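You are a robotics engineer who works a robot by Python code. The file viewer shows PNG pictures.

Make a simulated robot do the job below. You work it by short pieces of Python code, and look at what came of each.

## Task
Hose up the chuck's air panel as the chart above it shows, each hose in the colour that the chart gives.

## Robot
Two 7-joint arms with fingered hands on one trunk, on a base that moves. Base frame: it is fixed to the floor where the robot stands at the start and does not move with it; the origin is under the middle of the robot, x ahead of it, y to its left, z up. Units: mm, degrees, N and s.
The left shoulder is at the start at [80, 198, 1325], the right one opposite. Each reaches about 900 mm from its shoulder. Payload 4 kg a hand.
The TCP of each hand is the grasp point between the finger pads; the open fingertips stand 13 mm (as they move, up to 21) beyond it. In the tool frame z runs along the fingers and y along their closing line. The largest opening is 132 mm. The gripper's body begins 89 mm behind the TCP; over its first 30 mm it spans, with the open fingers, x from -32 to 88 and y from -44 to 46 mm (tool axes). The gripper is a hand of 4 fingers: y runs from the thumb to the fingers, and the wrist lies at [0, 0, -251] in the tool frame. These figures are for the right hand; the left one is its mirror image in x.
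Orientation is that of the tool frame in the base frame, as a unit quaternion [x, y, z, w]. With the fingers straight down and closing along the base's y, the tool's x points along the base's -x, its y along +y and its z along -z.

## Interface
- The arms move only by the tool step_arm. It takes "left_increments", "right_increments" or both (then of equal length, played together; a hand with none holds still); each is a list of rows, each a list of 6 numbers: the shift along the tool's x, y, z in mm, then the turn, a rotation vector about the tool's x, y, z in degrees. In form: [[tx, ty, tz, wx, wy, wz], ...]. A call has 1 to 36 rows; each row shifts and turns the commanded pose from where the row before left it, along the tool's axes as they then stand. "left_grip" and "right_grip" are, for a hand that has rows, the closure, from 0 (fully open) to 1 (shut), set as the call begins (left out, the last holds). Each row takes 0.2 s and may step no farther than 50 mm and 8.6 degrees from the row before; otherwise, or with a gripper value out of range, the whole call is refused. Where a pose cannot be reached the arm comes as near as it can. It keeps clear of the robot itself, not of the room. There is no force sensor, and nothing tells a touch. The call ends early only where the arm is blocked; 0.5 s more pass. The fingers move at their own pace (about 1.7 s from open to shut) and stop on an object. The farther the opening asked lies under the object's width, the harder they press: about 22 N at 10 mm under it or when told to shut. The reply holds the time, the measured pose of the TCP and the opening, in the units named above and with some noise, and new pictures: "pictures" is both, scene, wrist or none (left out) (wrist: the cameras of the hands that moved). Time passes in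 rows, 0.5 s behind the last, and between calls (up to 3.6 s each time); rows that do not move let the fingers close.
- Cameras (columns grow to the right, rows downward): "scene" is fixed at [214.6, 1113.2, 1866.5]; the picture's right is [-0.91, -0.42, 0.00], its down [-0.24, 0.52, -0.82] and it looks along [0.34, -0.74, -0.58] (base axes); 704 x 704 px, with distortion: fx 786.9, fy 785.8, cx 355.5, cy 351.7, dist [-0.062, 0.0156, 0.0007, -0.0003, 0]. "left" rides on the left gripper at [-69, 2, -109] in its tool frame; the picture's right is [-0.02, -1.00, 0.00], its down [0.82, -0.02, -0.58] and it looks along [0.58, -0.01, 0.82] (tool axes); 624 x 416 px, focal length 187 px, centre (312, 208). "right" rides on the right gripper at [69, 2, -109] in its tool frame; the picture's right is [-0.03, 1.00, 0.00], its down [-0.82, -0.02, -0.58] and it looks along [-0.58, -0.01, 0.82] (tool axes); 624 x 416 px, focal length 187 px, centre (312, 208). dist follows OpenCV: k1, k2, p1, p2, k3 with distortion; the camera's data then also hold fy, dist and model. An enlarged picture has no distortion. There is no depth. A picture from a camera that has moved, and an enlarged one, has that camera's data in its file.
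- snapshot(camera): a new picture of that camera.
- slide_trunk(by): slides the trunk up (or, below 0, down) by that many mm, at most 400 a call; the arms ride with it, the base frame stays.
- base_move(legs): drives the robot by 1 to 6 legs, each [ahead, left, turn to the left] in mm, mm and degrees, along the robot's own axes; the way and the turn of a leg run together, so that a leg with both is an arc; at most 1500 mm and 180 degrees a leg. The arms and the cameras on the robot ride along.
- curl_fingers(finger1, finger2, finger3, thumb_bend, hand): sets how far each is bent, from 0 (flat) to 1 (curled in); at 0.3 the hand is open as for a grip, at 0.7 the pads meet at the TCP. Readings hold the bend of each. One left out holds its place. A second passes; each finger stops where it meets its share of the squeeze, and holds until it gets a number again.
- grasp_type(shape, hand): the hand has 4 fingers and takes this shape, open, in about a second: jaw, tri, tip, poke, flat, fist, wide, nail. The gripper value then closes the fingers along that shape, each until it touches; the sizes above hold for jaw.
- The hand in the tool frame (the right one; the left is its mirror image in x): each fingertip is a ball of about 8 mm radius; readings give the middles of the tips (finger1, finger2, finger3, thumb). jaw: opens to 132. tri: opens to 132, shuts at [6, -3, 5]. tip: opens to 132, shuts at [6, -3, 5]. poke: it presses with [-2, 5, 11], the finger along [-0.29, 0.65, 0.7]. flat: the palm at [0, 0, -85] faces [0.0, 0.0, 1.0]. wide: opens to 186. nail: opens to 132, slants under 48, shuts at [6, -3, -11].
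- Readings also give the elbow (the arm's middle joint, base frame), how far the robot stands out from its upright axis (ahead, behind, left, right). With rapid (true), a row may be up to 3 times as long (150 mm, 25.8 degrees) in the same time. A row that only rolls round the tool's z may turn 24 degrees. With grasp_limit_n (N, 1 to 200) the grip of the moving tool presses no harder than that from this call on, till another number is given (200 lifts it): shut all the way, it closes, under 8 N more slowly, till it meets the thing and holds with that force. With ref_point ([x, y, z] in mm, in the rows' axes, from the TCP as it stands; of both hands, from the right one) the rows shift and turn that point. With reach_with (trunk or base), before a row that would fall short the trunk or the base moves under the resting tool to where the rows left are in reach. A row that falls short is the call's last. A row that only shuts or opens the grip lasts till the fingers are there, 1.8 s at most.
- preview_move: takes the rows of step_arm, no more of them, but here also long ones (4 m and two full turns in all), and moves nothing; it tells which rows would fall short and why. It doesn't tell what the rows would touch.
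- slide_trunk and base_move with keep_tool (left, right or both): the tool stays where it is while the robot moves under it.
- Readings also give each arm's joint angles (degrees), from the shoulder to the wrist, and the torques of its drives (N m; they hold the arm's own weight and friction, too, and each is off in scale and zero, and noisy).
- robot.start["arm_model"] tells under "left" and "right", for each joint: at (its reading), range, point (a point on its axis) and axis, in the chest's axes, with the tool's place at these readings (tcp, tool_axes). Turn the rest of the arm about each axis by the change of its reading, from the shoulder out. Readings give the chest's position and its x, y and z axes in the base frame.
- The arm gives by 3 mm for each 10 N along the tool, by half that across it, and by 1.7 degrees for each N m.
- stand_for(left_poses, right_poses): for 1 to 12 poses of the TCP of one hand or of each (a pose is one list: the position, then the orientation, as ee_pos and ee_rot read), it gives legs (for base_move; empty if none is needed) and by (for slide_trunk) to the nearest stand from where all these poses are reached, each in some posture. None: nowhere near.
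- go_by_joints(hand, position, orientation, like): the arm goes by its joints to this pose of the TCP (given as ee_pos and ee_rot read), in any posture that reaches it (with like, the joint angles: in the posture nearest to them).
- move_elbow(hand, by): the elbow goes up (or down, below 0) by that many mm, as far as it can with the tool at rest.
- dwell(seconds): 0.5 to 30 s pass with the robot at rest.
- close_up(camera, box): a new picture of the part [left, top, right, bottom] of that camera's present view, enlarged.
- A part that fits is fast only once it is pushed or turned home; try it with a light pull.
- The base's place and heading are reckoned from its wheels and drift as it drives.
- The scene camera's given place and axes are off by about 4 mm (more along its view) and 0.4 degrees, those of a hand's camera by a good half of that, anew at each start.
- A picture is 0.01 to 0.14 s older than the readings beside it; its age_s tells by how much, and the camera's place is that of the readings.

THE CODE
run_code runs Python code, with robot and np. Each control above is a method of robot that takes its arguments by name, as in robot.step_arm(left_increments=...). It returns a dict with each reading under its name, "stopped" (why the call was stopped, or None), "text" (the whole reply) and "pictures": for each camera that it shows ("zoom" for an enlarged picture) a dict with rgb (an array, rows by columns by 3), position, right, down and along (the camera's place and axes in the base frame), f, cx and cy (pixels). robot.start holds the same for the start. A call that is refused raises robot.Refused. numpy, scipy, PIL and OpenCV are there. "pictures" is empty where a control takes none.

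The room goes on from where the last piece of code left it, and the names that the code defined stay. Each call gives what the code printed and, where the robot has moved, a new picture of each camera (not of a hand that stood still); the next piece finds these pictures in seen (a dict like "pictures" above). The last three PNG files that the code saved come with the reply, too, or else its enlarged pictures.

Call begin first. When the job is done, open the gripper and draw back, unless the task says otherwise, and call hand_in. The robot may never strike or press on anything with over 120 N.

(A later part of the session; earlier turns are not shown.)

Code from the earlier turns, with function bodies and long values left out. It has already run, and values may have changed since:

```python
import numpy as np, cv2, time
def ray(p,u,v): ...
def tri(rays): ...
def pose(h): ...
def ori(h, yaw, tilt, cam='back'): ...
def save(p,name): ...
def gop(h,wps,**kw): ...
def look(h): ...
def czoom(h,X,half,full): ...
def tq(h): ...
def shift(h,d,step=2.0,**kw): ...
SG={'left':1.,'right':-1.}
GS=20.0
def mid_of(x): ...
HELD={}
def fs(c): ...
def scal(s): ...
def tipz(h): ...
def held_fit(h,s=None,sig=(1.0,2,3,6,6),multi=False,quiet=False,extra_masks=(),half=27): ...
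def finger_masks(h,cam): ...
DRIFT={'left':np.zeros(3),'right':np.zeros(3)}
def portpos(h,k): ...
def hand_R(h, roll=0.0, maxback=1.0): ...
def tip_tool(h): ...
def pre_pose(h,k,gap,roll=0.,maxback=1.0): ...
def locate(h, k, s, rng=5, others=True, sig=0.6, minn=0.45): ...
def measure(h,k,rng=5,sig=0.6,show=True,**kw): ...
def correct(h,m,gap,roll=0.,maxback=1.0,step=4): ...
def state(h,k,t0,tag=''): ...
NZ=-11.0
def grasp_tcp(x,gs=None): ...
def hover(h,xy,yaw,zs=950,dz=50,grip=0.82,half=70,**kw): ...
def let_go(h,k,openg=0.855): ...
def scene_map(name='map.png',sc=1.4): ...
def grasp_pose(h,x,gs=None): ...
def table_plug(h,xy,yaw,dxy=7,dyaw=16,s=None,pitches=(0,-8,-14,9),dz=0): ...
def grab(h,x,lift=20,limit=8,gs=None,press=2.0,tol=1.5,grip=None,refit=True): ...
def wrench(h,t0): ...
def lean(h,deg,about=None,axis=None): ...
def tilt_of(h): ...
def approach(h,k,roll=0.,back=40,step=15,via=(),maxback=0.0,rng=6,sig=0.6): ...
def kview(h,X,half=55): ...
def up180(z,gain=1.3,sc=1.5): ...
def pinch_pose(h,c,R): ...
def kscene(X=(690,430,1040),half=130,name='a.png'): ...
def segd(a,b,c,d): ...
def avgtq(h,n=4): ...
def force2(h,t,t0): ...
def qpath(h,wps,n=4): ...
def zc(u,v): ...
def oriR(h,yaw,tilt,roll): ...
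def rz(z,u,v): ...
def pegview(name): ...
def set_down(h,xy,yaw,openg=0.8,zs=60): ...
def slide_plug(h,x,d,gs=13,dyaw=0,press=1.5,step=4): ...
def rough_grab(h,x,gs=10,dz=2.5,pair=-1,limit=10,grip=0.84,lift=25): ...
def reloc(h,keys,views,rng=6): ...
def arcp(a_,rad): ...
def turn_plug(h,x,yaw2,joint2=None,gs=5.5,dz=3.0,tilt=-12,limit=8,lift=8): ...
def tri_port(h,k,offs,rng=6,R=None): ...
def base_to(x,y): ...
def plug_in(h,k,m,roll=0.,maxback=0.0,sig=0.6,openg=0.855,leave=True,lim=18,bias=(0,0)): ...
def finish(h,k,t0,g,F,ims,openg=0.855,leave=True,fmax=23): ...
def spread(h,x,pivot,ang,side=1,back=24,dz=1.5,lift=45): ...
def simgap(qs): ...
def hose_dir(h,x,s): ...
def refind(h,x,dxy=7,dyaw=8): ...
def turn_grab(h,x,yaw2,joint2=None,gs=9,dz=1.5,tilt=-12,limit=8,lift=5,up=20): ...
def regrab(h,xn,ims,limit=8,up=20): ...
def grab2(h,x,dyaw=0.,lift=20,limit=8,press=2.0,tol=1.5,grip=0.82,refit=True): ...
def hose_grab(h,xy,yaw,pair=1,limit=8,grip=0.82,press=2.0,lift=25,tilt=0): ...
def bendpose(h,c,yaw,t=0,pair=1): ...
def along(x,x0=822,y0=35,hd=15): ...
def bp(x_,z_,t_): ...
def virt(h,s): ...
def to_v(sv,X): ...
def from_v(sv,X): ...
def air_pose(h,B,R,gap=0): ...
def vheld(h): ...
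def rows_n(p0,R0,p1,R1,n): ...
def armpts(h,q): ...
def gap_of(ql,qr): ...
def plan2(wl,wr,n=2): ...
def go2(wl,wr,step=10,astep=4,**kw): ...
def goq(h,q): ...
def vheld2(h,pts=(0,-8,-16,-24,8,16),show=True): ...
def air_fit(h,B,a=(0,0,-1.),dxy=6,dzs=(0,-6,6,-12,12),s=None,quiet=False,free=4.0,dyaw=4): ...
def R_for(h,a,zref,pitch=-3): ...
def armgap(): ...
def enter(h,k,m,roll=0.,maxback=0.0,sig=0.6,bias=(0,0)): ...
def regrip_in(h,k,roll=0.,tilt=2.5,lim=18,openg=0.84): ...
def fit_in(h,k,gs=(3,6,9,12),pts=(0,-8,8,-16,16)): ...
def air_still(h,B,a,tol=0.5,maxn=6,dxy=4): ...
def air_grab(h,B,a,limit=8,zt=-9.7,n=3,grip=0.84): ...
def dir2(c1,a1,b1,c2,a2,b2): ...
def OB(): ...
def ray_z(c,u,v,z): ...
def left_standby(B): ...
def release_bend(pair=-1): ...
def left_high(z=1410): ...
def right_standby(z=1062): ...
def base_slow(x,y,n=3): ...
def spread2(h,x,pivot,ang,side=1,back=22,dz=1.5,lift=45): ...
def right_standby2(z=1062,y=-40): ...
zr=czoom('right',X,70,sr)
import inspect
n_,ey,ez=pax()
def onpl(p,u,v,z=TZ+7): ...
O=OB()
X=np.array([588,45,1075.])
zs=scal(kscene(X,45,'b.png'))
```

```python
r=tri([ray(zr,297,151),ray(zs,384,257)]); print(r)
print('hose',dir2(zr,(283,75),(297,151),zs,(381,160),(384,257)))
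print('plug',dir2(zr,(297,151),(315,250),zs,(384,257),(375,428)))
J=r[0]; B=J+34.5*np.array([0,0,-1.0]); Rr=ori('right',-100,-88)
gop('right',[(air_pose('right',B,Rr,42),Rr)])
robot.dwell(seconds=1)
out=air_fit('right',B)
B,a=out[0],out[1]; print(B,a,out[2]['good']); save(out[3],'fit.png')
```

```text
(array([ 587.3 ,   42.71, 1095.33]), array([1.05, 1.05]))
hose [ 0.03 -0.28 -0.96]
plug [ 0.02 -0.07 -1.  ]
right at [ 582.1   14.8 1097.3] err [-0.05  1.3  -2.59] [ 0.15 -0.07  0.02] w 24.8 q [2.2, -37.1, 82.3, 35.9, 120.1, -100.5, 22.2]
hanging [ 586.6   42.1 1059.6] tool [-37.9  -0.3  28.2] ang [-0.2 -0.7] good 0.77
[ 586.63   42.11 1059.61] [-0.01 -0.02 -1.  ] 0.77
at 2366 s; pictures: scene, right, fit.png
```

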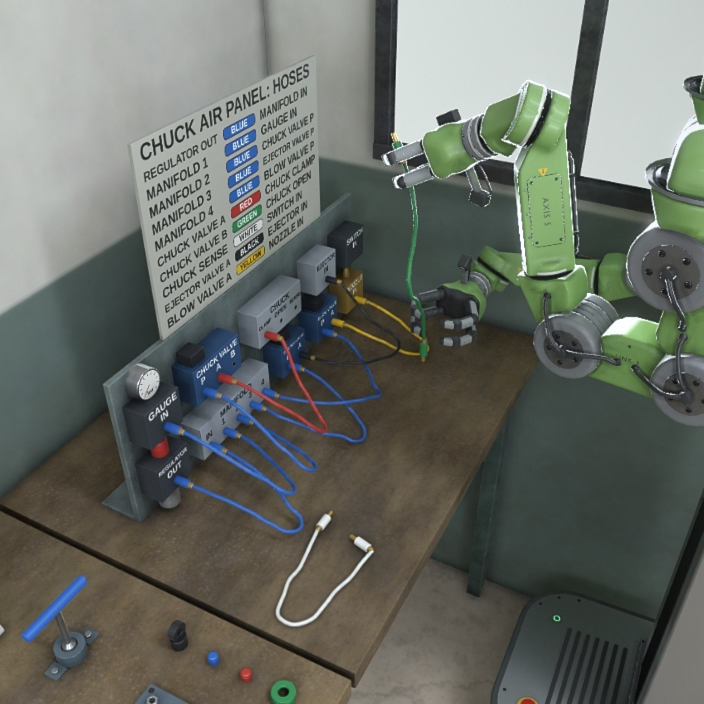

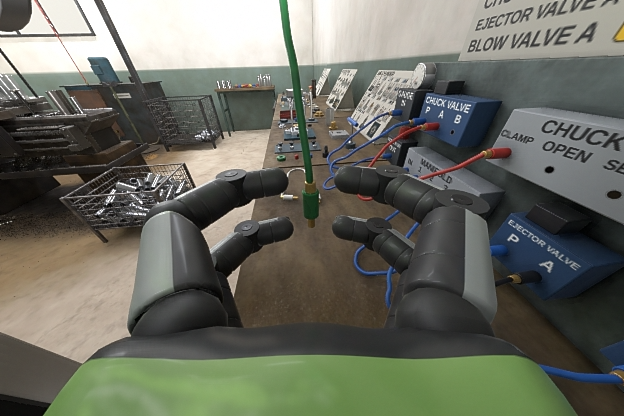

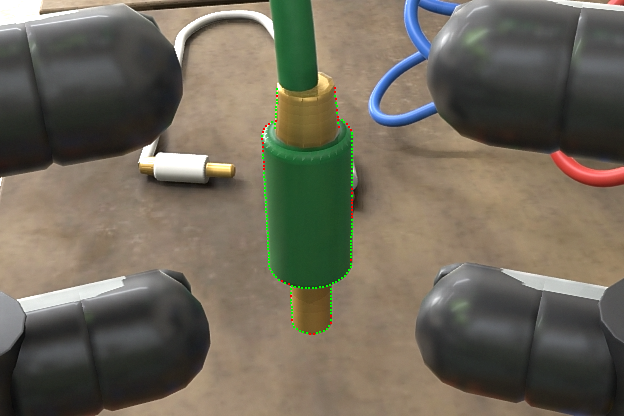

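```python
Rg=R_for('right',a,Rr[:,2],-5)
gop('right',[(air_pose('right',B,Rg,18),Rg)])
o=air_still('right',B,a); B,a=o[0],o[1]
o=air_grab('right',B,a,zt=-9.5)
print(HELD['right'])
```

```text
right at [ 586.8   38.9 1099.1] err [ 0.56 -0.39  0.96] [ 0.01 -0.41 -0.04] w 24.8 q [-2.0, -37.6, 84.6, 36.1, 113.4, -94.4, 22.2]
still? [ 587.2   40.6 1059.9] [0.47 0.62 0.21] tool [-39.5   0.4   5.7]
still? [ 587.2   40.7 1059.8] [0.01 0.08 0.1 ] tool [-39.5   0.3   5.8]
still? [ 587.3   39.8 1059.9] [0.11 0.08 0.09] tool [-36.9  -0.1  -7.4]
held: shoulder [-37.6    0.48  -9.3 ] yaw 2.1 pitch -0.5 good 0.89 tips [  6.7  11.9 -12.9  -8.9]
(array([-37.6 ,   0.48,  -9.3 ]), array([-1.  ,  0.04,  0.01]))
at 2381 s; pictures: scene, right, fit.png
```

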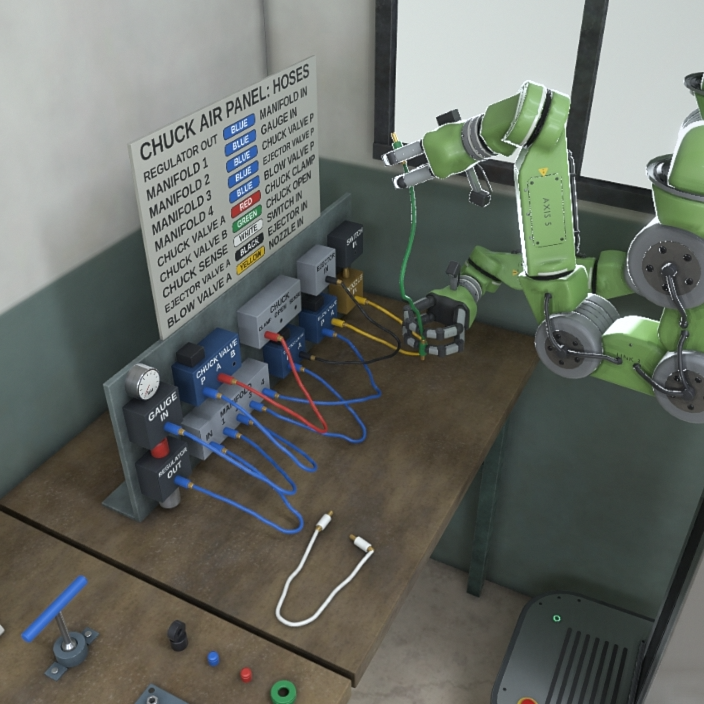

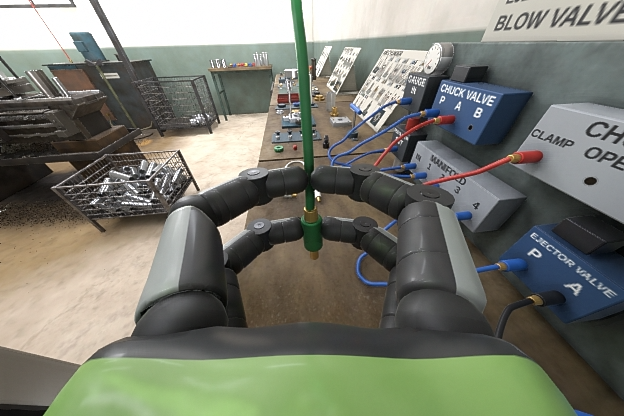

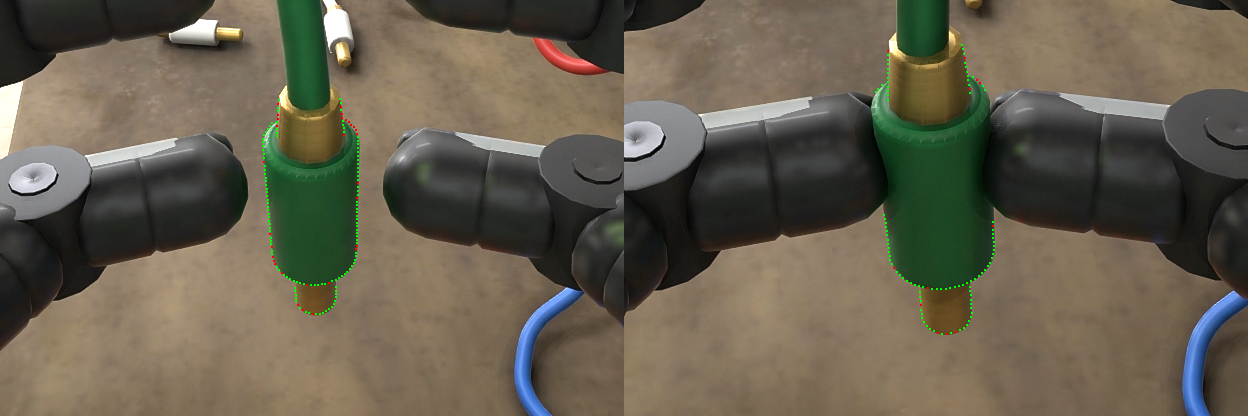

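```python
O=OB()
go2([(O+[775,45,1290],ori('left',-10,42))],[(O+[735,-50,1110],ori('right',-80,-45))])
go2([(O+[775,70,1190],ori('left',-5,22))],[(O+[745,-90,1115],ori('right',-35,0))])
print(armgap())
go2([(O+[772,85,1135],ori('left',0,8))],[(O+[750,-90,1122],ori('right',0,5))])
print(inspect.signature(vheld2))
vheld2('right')
```

```text
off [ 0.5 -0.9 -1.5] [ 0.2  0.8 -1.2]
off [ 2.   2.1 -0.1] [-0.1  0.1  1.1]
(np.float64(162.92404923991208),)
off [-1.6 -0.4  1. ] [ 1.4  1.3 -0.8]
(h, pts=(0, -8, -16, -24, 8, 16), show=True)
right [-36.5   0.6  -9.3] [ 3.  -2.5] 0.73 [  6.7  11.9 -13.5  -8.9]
at 2390 s; pictures: scene, right, left, 4022_zoom.png
```

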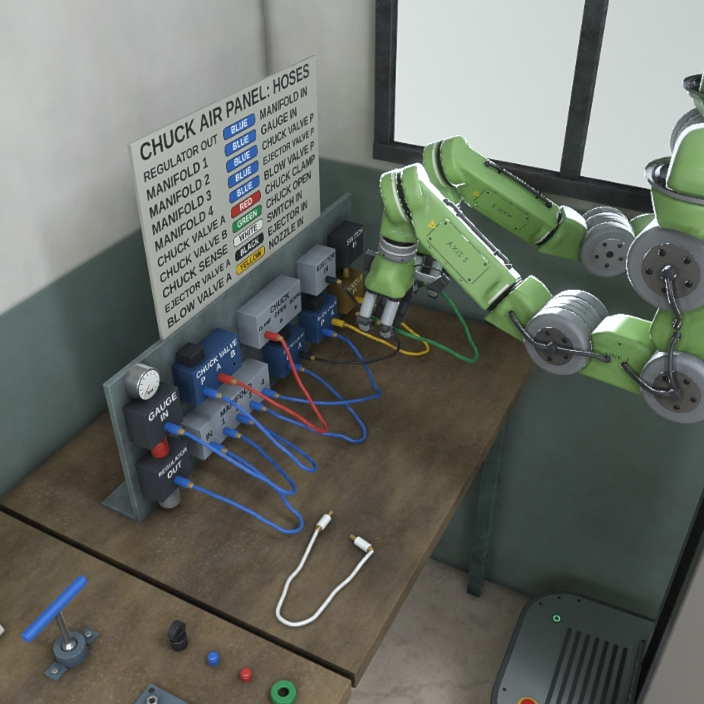

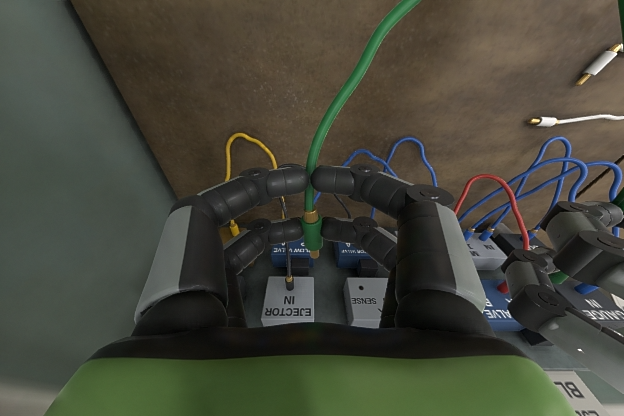

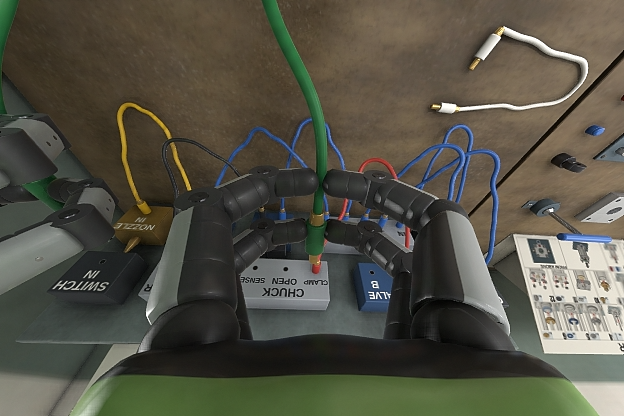

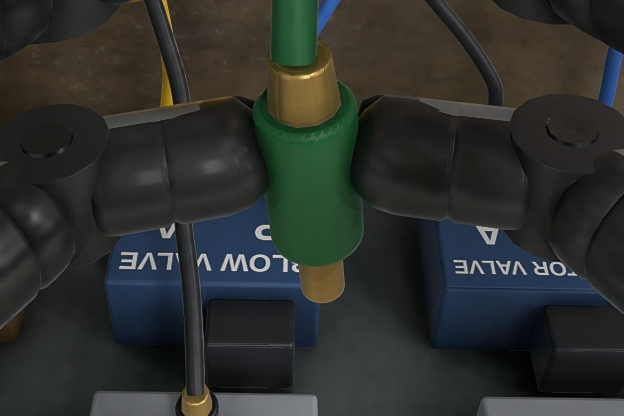

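```python
base_to(250,85)
gop('left',[(np.array([765,225,1135.]),ori('left',0,8))])
print(armgap())
m=approach('right','OPEN',roll=10,back=12,via=[(np.array([775,55,1110.]),ori('right',0,2))],rng=10,sig=3)
print(DRIFT)
```

```text
None [253.7, 86.7, -1.7] [ 769.8  187.5 1135.6] [ 749.6   14.4 1122.3]
left at [ 763.6  223.8 1136.4] err [-1.4 -1.2  1.4] [-0.11  0.2  -0.12] w 4.9 q [-6.1, -18.7, 93.4, 48.4, 64.3, -154.2, -17.5]
(np.float64(209.50914359290726),)
held: shoulder [-36.     0.61  -9.76] yaw 3.6 pitch -2.9 good 0.75 tips [  6.7  11.9 -13.5  -8.9]
OPEN gap 23.5 left -0.38 up -0.14 yaw -0.0 pitch -0.5 seen [('OPEN', np.float64(1.0), np.float64(3.97)), ('SENSE', np.float64(1.0), np.float64(4.0))] shift [-0.35 -2.03 -0.88]
{'left': array([ 2.44, -5.39,  0.45]), 'right': array([ 1.04, -5.24,  0.35])}
at 2405 s; pictures: scene, right, left, fit.png
```

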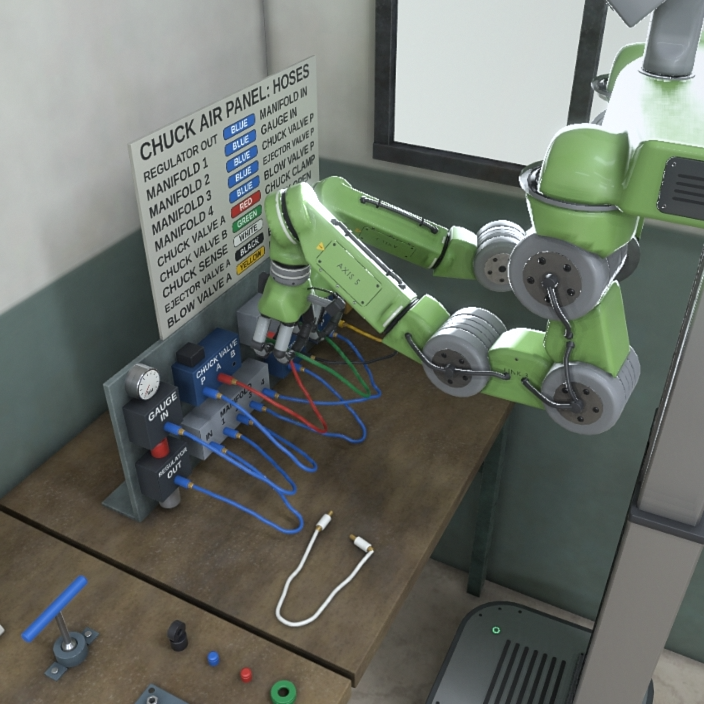

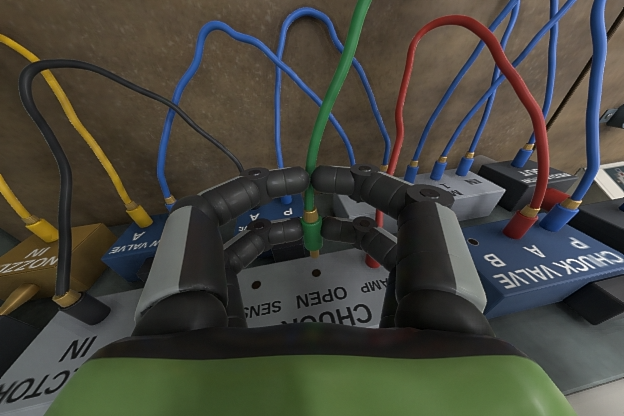

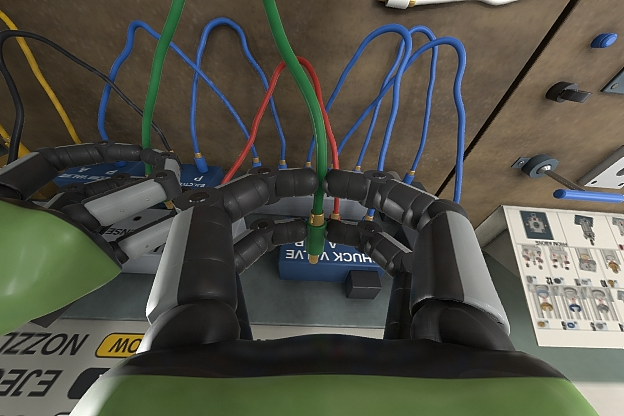

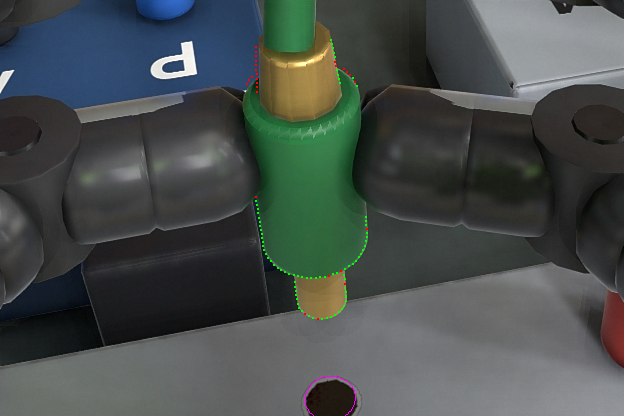

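```python
DRIFT['right']=DRIFT['right']+np.array([-0.3,-1.8,-0.5]); DRIFT['left']=DRIFT['left']+np.array([-0.3,-2.0,-0.3])
m=measure('right','OPEN')
plug_in('right','OPEN',m,roll=10,openg=0.86,bias=(0,-0.6),leave=False)
```

```text
held: shoulder [-35.73   0.62  -9.98] yaw 3.6 pitch -3.0 good 0.76 tips [  6.7  11.9 -13.5  -8.9]
OPEN gap 23.8 left -0.37 up -0.36 yaw 0.1 pitch -0.6 seen [('OPEN', np.float64(1.0), np.float64(3.97)), ('SENSE', np.float64(1.0), np.float64(3.99))] shift [ 0.17 -0.23 -0.32]
held: shoulder [-35.55   0.61 -10.14] yaw 3.6 pitch -2.4 good 0.7 tips [  6.7  11.9 -13.5  -8.9]
OPEN gap 9.3 left 0.82 up -0.78 yaw -0.0 pitch 0.0 seen [('OPEN', np.float64(1.0), np.float64(3.98)), ('SENSE', np.float64(1.0), np.float64(4.0))] shift [-0.15  0.01 -0.14]
entered to face 8.8 in hand [-34.5   0.1 -10.7] pitch -5.4 F [3.7 0.1 0.9] good 0.71
in to face 5.5 in hand [-34.4  -0.2 -11.5] pitch -3.3 F [ 4.7 -0.1  1.2] good 0.6
push to face 3.4 in hand [-34.   -0.3 -11.8] pitch -2.2 F [7.5 0.  1.6] good 0.59
push to face 0.2 in hand [-33.8  -0.1 -11.6] pitch -3.8 F [ 5.6 -0.7  2.8] good 0.59
push to face 0.1 in hand [-33.3  -0.4 -11.7] pitch -4.9 F [9.6 0.5 1.3] good 0.58
push to face -0.1 in hand [-32.9  -0.3 -11.7] pitch -4.3 F [12.9  0.3  1.4] good 0.61
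ease to face -0.2 in hand [-33.2  -0.3 -11.8] pitch -4.8 F [3.5 0.8 2.3] good 0.58
pull to face 0.3 in hand [-33.5  -0.2 -11.7] pitch -6.5 F [-2.7  0.6  1.4] good 0.62
pull to face 0.3 in hand [-33.8  -0.2 -11.6] pitch -5.2 F [-4.6  1.5  0.9] good 0.61
rest to face 0.2 in hand [-33.5  -0.4 -11.5] pitch -6.1 F [0.  0.9 1.7] good 0.6
at 2443 s; pictures: scene, right, fit.png
```

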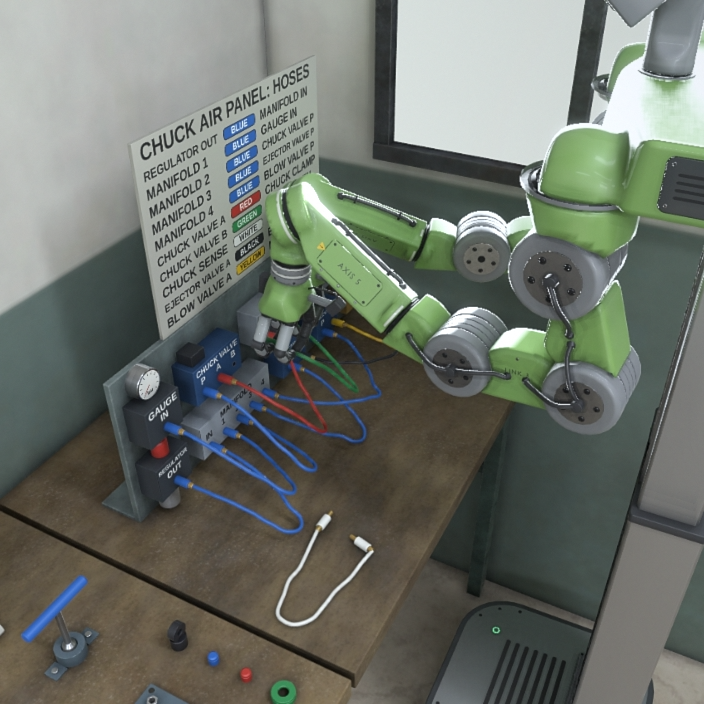

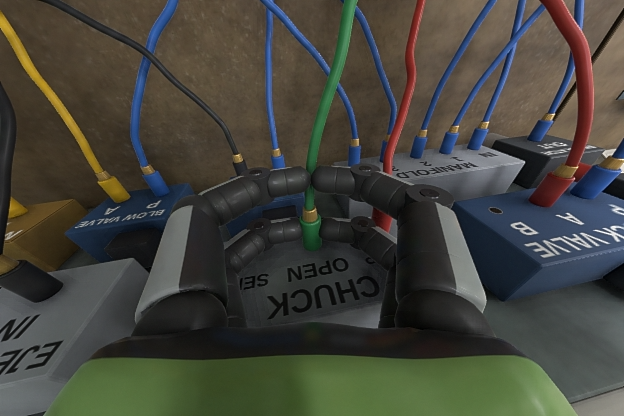

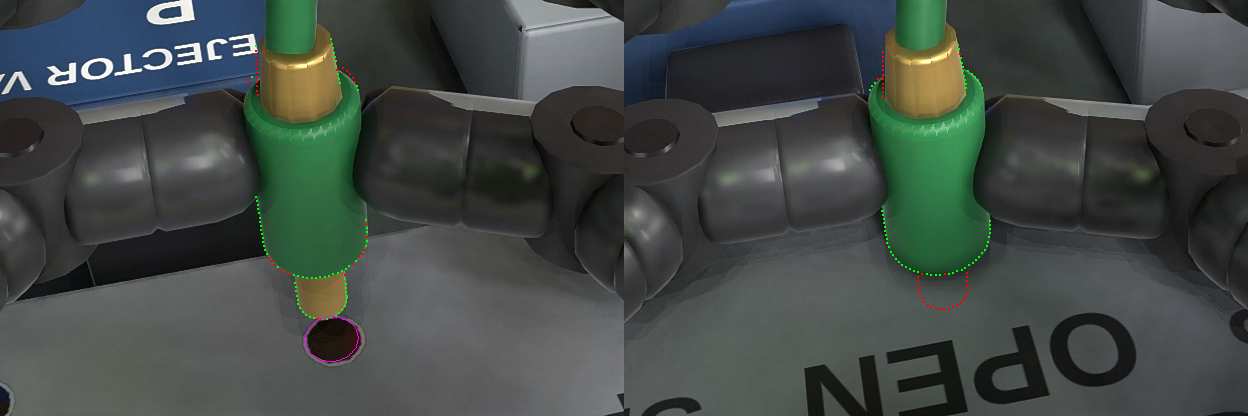

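```python
o=let_go('right','OPEN',0.86)
gop('right',[(np.array([780,45,1135.]),ori('right',0,12))])
gop('right',[(np.array([760,-50,1150.]),ori('right',0,16))])
print(armgap())
m=approach('left','CVB',roll=14,back=12,via=[(np.array([785,208,1110.]),ori('left',0,4))],rng=8,sig=2)
```

```text
seated OPEN [ 0.8  0.2 -0.2 -1.  -2.6] 0.64
right at [ 779.7   47.  1135.4] err [-0.3  2.   0.4] [0.34 0.07 0.04] w 19.3 q [-23.8, -5.6, 80.0, 48.4, 53.5, -145.4, -11.8]
right at [ 762.3  -51.7 1151.7] err [ 2.3 -1.7  1.7] [-0.24  0.37  0.08] w 19.3 q [-11.9, -20.2, 86.9, 62.2, 58.1, -149.3, -20.3]
(np.float64(276.1412221370664),)
held: shoulder [ 37.67   0.57 -10.93] yaw -1.8 pitch 2.2 good 0.73 tips [  6.5  12.  -13.3 -10.3]
CVB gap 20.8 left -0.71 up -2.01 yaw -0.7 pitch 2.1 seen [('CVB', np.float64(1.0), np.float64(3.95))] shift [-0.19 -0.56  1.16]
at 2454 s; pictures: scene, right, left, fit.png
```

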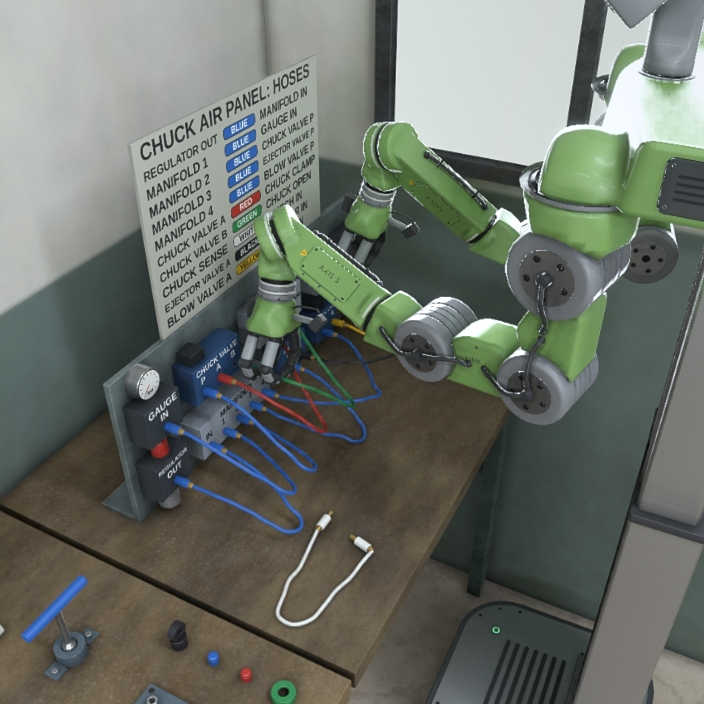

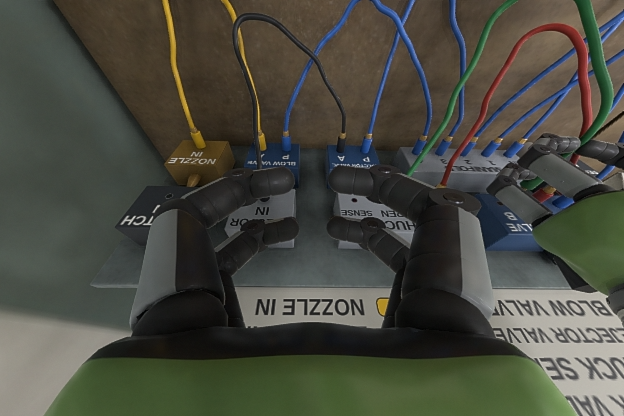

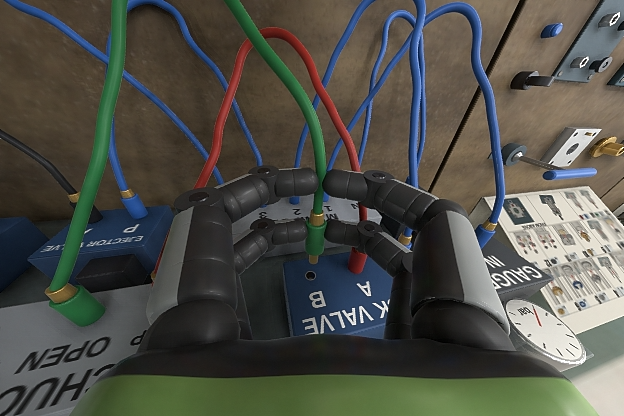

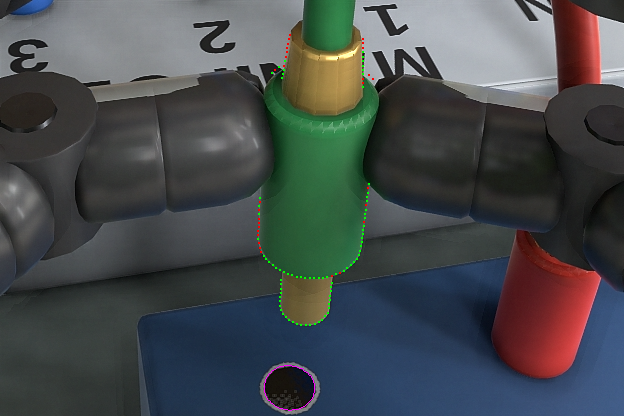

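```python
plug_in('left','CVB',m,roll=14,openg=0.86,leave=False)
```

```text
held: shoulder [ 37.37   0.62 -11.2 ] yaw -1.7 pitch 2.3 good 0.71 tips [  6.5  12.  -13.3 -10.3]
CVB gap 10.4 left -0.64 up 0.25 yaw -0.6 pitch 2.3 seen [('CVB', np.float64(1.0), np.float64(3.95))] shift [ 0.11 -0.33  0.69]
entered to face 7.4 in hand [ 36.2   0.8 -11. ] pitch -6.4 F [4.2 0.4 0.4] good 0.7
in to face 6.0 in hand [ 35.4   1.4 -10.6] pitch -12.2 F [7.4 0.5 1. ] good 0.67
push to face 5.0 in hand [ 35.3   1.3 -10.8] pitch -14.3 F [11.3  1.2  0.7] good 0.65
push to face 1.1 in hand [ 35.5   1.2 -10.8] pitch -11.4 F [8.6 0.4 1.4] good 0.58
push to face 0.9 in hand [ 35.5   1.3 -10.8] pitch -9.0 F [11.4  1.4  0.3] good 0.65
ease to face 0.9 in hand [ 36.    1.3 -10.9] pitch -6.7 F [-0.3 -0.4  1. ] good 0.64
pull to face -0.4 in hand [ 36.5   1.2 -10.9] pitch -4.1 F [-4.6 -0.6  0.7] good 0.65
rest to face -0.5 in hand [ 36.6   1.1 -10.7] pitch -3.9 F [-1.3  0.8  0.4] good 0.65
at 2466 s; pictures: scene, left, fit.png
```

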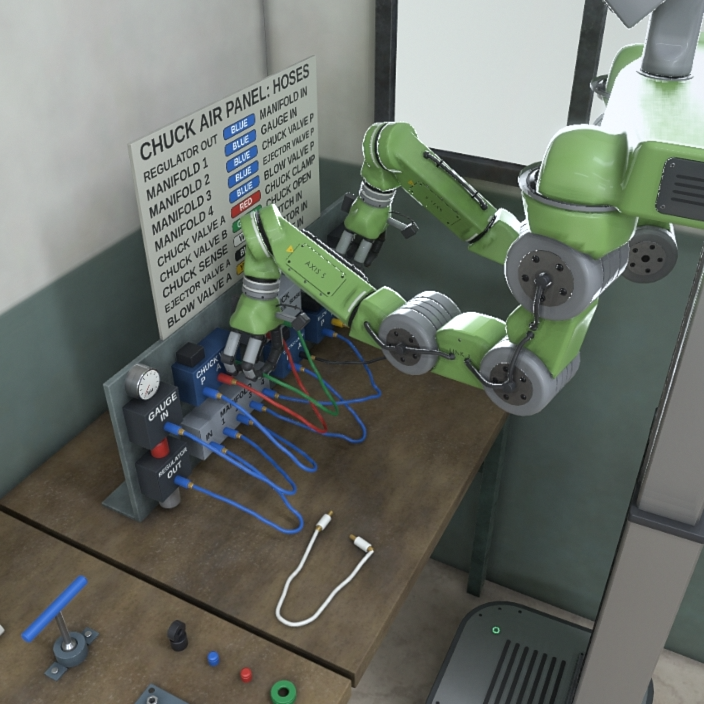

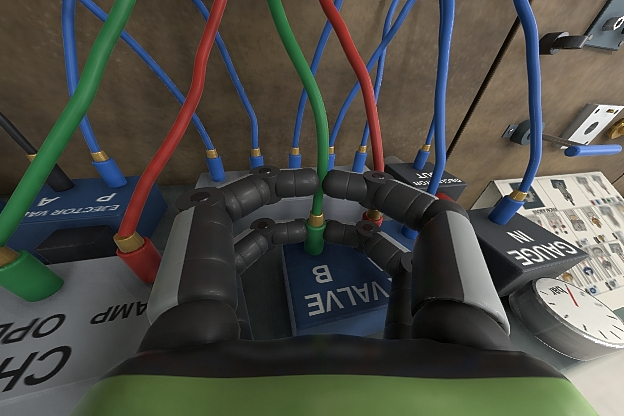

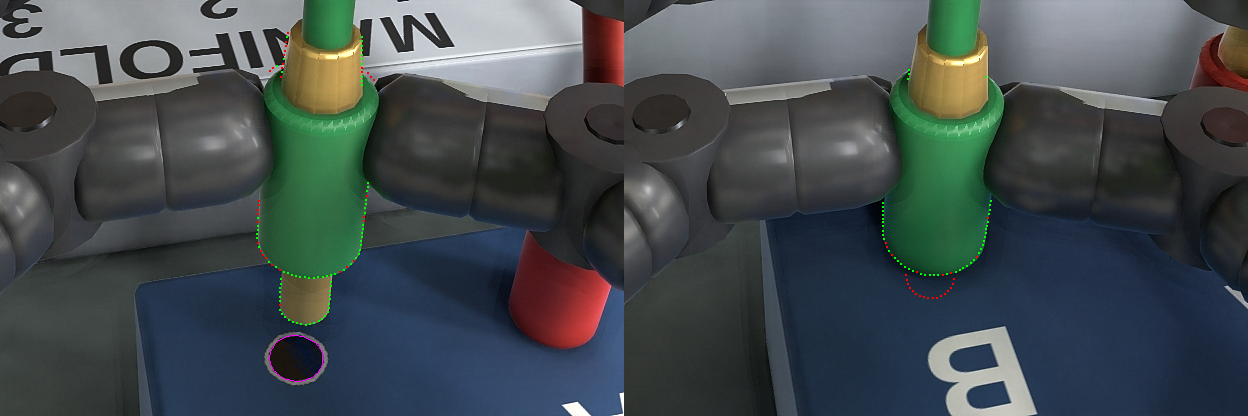

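```python
t0=tq('left')
shift('left',n_*5,step=1.5); o=state('left','CVB',t0,'push')
shift('left',-n_*5,step=1.5); o=state('left','CVB',t0,'ease')
shift('left',-n_*2.5,step=1.5); o=state('left','CVB',t0,'pull')
shift('left',n_*2.5,step=1.5); o=state('left','CVB',t0,'rest')
o=let_go('left','CVB',0.86)
gop('left',[(np.array([785,215,1135.]),ori('left',0,12))])
gop('left',[(np.array([760,260,1150.]),ori('left',0,16))])
```

```text
push to face -0.6 in hand [ 36.4   1.  -10.7] pitch -3.5 F [10.9 -0.1  0.6] good 0.67
ease to face -0.1 in hand [ 36.5   1.3 -10.6] pitch -3.7 F [2.6 0.5 0.3] good 0.62
pull to face 0.1 in hand [ 36.8   1.4 -10.7] pitch -2.5 F [-3.6 -0.6  1.2] good 0.65
rest to face 0.0 in hand [ 36.7   1.4 -10.6] pitch -1.8 F [0.4 0.2 0.2] good 0.6
seated CVB [-0.6  0.8 -0.6  0.2 -2.6] 0.67
left at [ 786.1  213.9 1137.2] err [ 1.1 -1.1  2.2] [ 0.11 -0.05  0.01] w 18.7 q [-7.4, -16.6, 89.6, 49.7, 55.0, -144.0, -25.0]
left at [ 758.9  259.6 1147.6] err [-1.1 -0.4 -2.4] [-0.34  0.13 -0.05] w 18.7 q [-0.9, -27.4, 92.8, 63.3, 59.9, -148.1, -27.5]
at 2476 s; pictures: scene, left, 4129_zoom.png, 4132_zoom.png, 4137_zoom.png
```

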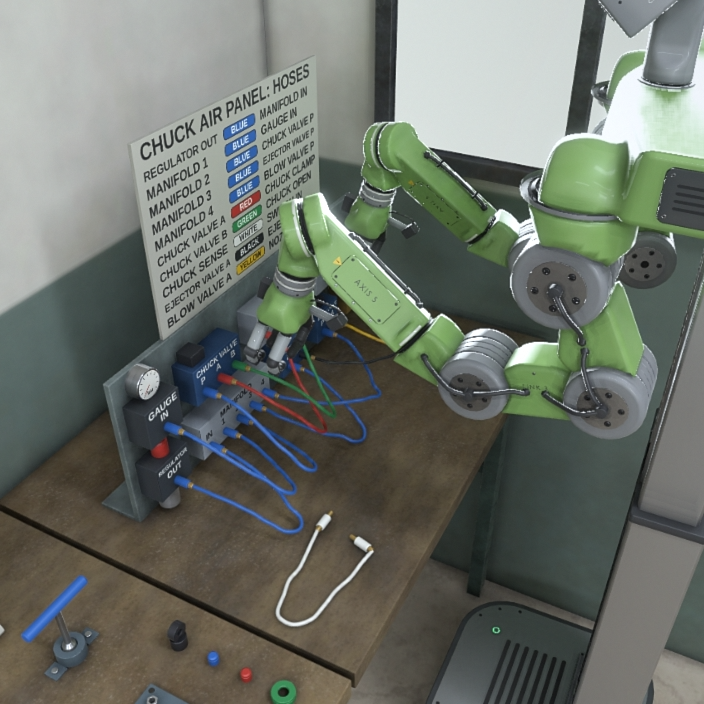

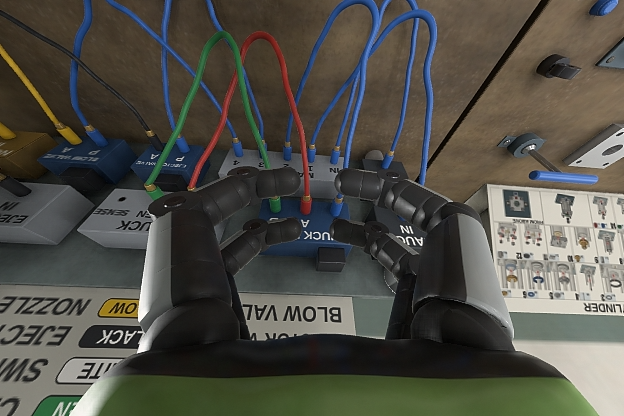

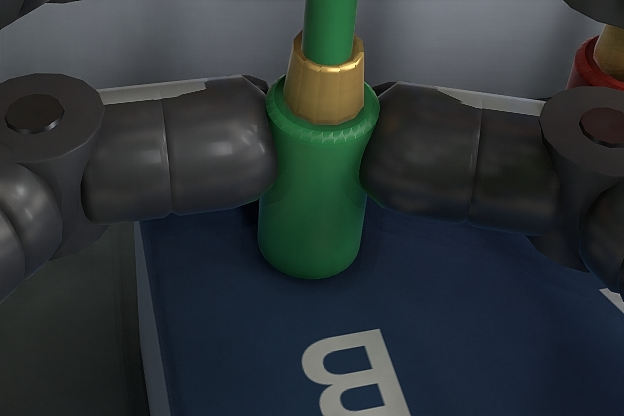

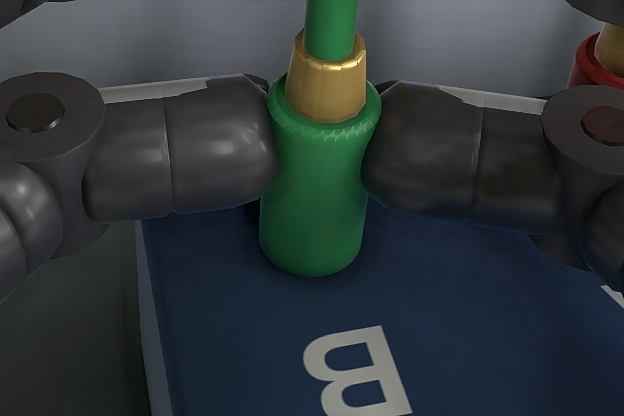

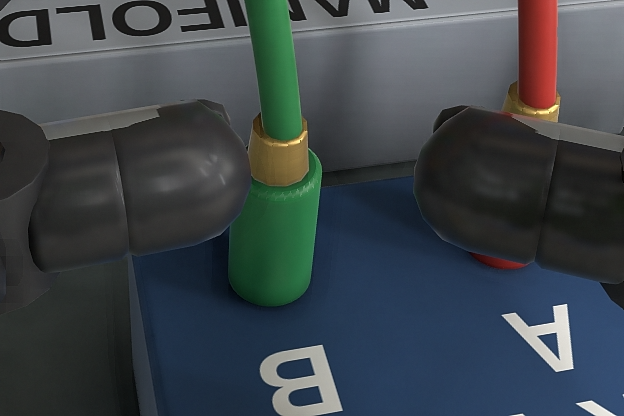

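```python
base_to(135,120)
am=robot.start['arm_model']['left']
print([j['range'] for j in am['joints']] if 'joints' in am else am.keys())
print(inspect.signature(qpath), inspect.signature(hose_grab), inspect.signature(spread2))
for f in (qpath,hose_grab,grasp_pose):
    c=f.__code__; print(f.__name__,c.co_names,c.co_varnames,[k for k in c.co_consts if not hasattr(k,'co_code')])
```

```text
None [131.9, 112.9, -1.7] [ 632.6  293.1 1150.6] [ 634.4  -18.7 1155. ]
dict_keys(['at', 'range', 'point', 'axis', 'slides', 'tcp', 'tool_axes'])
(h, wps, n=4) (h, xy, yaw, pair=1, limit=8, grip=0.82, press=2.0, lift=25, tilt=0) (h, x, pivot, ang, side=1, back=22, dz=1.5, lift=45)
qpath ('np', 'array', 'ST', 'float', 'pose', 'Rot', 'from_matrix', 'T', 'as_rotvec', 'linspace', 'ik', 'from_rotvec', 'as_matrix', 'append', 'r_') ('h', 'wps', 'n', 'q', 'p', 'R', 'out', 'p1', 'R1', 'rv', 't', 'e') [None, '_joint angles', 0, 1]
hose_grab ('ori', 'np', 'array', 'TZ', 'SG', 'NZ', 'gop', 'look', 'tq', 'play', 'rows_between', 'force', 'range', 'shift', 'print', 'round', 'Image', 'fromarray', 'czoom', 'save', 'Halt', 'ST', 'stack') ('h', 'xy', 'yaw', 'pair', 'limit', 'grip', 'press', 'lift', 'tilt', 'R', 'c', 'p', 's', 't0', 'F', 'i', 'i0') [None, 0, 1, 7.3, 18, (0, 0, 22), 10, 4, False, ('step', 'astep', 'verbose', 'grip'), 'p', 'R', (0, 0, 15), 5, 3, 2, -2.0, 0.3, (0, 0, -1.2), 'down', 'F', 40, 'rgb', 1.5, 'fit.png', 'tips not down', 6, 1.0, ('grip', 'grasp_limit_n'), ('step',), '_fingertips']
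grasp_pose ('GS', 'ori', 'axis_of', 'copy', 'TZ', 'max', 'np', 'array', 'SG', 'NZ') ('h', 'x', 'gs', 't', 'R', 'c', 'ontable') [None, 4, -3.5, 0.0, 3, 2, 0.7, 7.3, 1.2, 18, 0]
at 2478 s; pictures: scene, right, left
```

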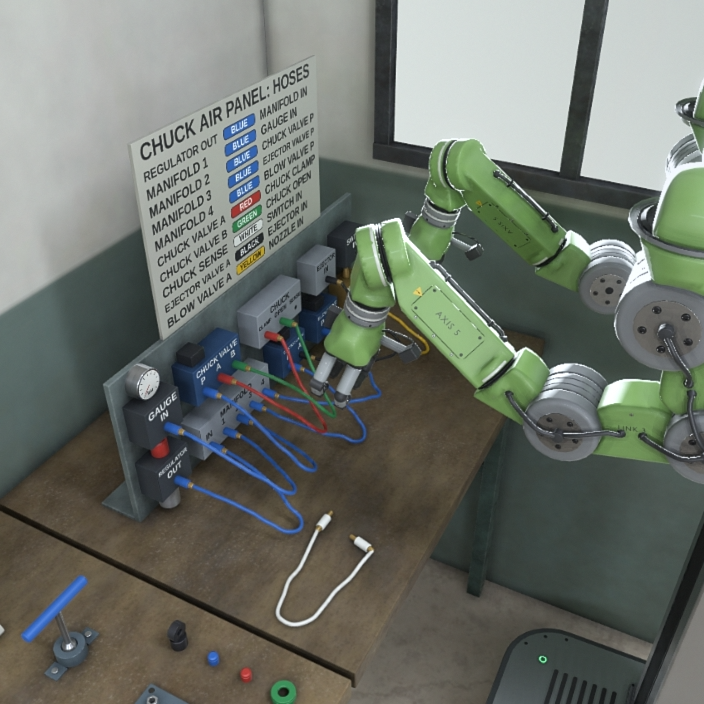

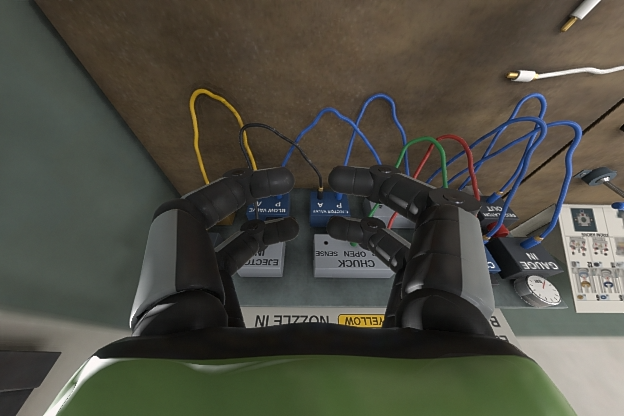

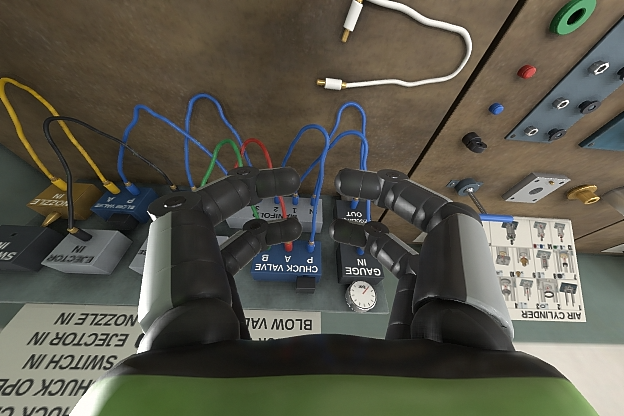

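```python
print(am['range'])
L=seen['left'];Rr_=seen['right']
print('REG',tri([ray(L,350,103),ray(Rr_,537,95)]))
print('GAUGE',tri([ray(L,352,132),ray(Rr_,573,123)]))
print('CVP',tri([ray(L,314,126),ray(Rr_,535,120)]))
print('red',tri([ray(L,252,140),ray(Rr_,455,136)]))
print('green',tri([ray(L,228,141),ray(Rr_,428,139)]))
print('white sh',onpl(L,327,84),onpl(L,347,84))
print(np.round(qpath('left',[(np.array([605,345,1060.]),ori('left',-60,0)),(np.array([640,347,940.]),ori('left',-92,0)),(np.array([645,347,880.]),ori('left',-92,0))])))
```

```text
[[-107.0, 107.0], [-66.0, 124.0], [-26.0, 95.0], [2.0, 147.0], [-164.0, 164.0], [-164.0, 164.0], [-172.0, 172.0]]
REG (array([670.08, 354.83, 900.2 ]), array([1.1, 1.1]))
GAUGE (array([676.38, 349.44, 981.9 ]), array([0.88, 0.88]))
CVP (array([671.14, 294.53, 979.36]), array([1.66, 1.66]))
red (array([696.74, 199.73, 975.31]), array([0.47, 0.47]))
green (array([700.87, 161.26, 974.15]), array([1.02, 1.02]))
white sh [645.69 314.49 888.3 ] [644.9  346.92 888.3 ]
[[   2.  -26.   89.   63.   65. -152.  -42.    0.]
 [   5.  -23.   85.   62.   70. -156.  -55.    0.]
 [   6.  -21.   81.   61.   74. -161.  -67.    0.]
 [   7.  -19.   78.   59.   72. -162.  -83.    0.]
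 [   7.  -14.   66.   65.   69. -158.  -95.    0.]
 [   7.   -9.   54.   69.   63. -152. -108.    0.]
 [   7.   -5.   45.   71.   57. -145. -122.    0.]
 [   7.   -1.   37.   71.   52. -137. -135.    0.]
 [   7.    0.   34.   70.   49. -133. -138.    0.]
 [   7.    1.   32.   70.   46. -129. -141.    0.]
 [   7.    2.   29.   69.   44. -126. -143.    0.]
 [   7.    4.   27.   68.   42. -122. -145.    0.]]
at 2478 s; pictures: none, as the robot has not moved
```

```python
gop('left',[(np.array([560,335,1060.]),ori('left',-12,0))])
x,info=hover('left',(582,336),-13,zs=None)
print(x,info['good'])
```

```text
left at [ 564.1  332.5 1057.9] err [ 4.1 -2.5 -2.1] [-0.1   0.13 -0.17] w 18.7 q [5.4, -36.8, 91.1, 61.5, 67.4, -156.4, -38.6]
plug [583.09 334.2  887.71 -18.43  -0.12] good 0.78
[583.09 334.2  887.71 -18.43  -0.12] 0.78
at 2481 s; pictures: scene, right, left, map.png
```

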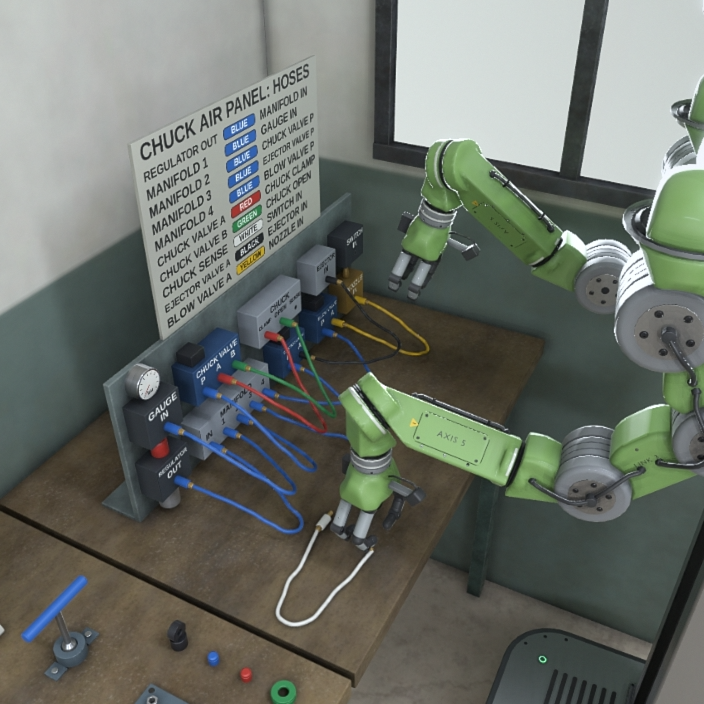

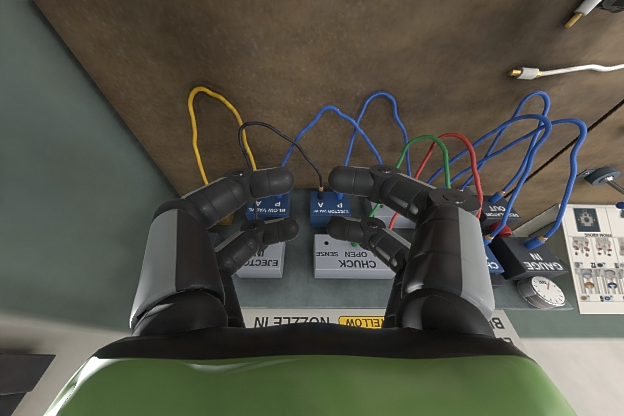

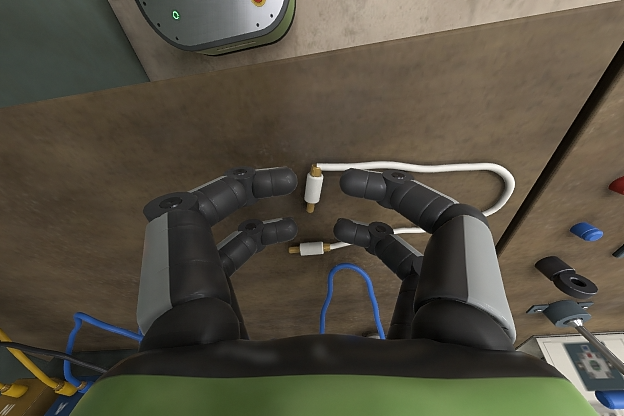

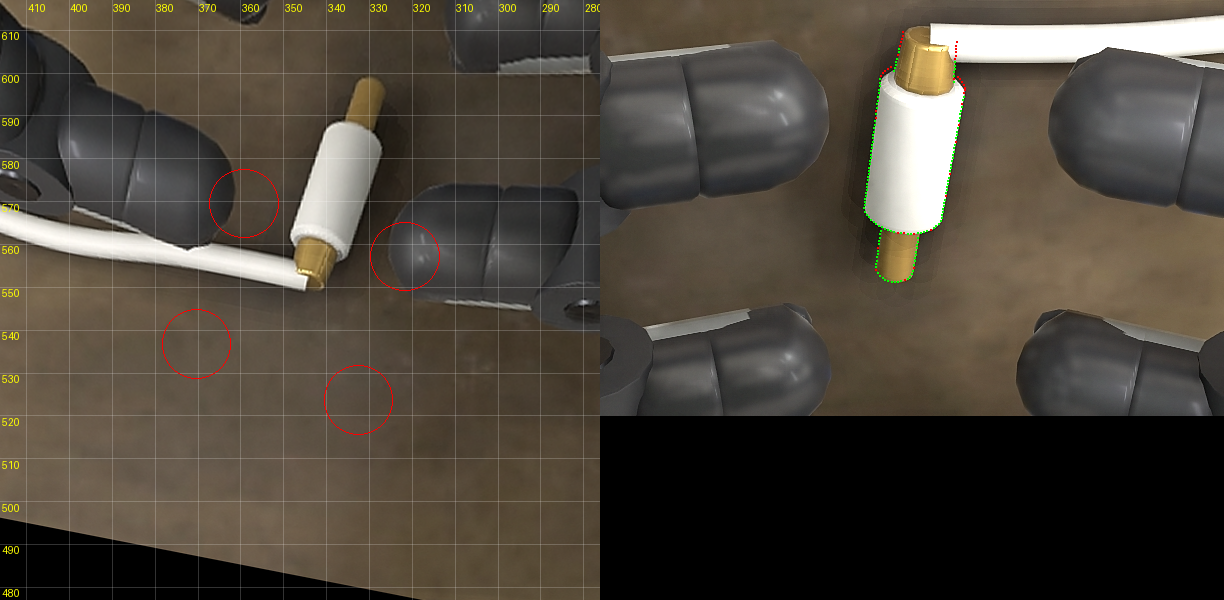

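```python
import dis
ins=list(dis.get_instructions(hose_grab))
print(' '.join((i.argrepr or i.opname) for i in ins[:75] if i.opname not in('PUSH_NULL','CALL','RESUME')))
print(SG,NZ,GS,pose('left'))
```

```text
ori + NULL h, yaw tilt R np array + NULL|self xy 0 BINARY_SUBSCR xy 1 BINARY_SUBSCR TZ 7.3 + BUILD_LIST c, c R np array + NULL|self SG h BINARY_SUBSCR 18 * pair * 0 NZ BUILD_LIST @ - p gop + NULL h, p BUILD_LIST (0, 0, 22) LIST_EXTEND + R BUILD_TUPLE BUILD_LIST 10 4 False grip ('step', 'astep', 'verbose', 'grip') CALL_KW POP_TOP look + NULL h s tq + NULL h t0 play + NULL h rows_between + NULL s 'p' BINARY_SUBSCR s 'R' BINARY_SUBSCR p BUILD_LIST (0, 0, 15) LIST_EXTEND +
{'left': 1.0, 'right': -1.0} -11.0 20.0 (array([557. , 343.6, 929.4]), array([[ 0.98, -0.22,  0.  ],
       [-0.22, -0.98, -0.  ],
       [ 0.  ,  0.  , -1.  ]]))
at 2481 s; pictures: none, as the robot has not moved
```

```python
c=x[:2]-12*np.array([np.cos(np.radians(x[3])),np.sin(np.radians(x[3]))]); print(c)
o=hose_grab('left',c,x[3],pair=-1,limit=8,grip=0.83,lift=8)
print(pose('left')[0])
```

```text
[571.7  337.99]
down [ 0.69 -0.04 -0.35] F [ 1.2 -0.8 -3.2]
[ 12.5   5.9  -5.3 -13.5]
[587.6 332.3 884.1]
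at 2487 s; pictures: scene, left, fit.png
```

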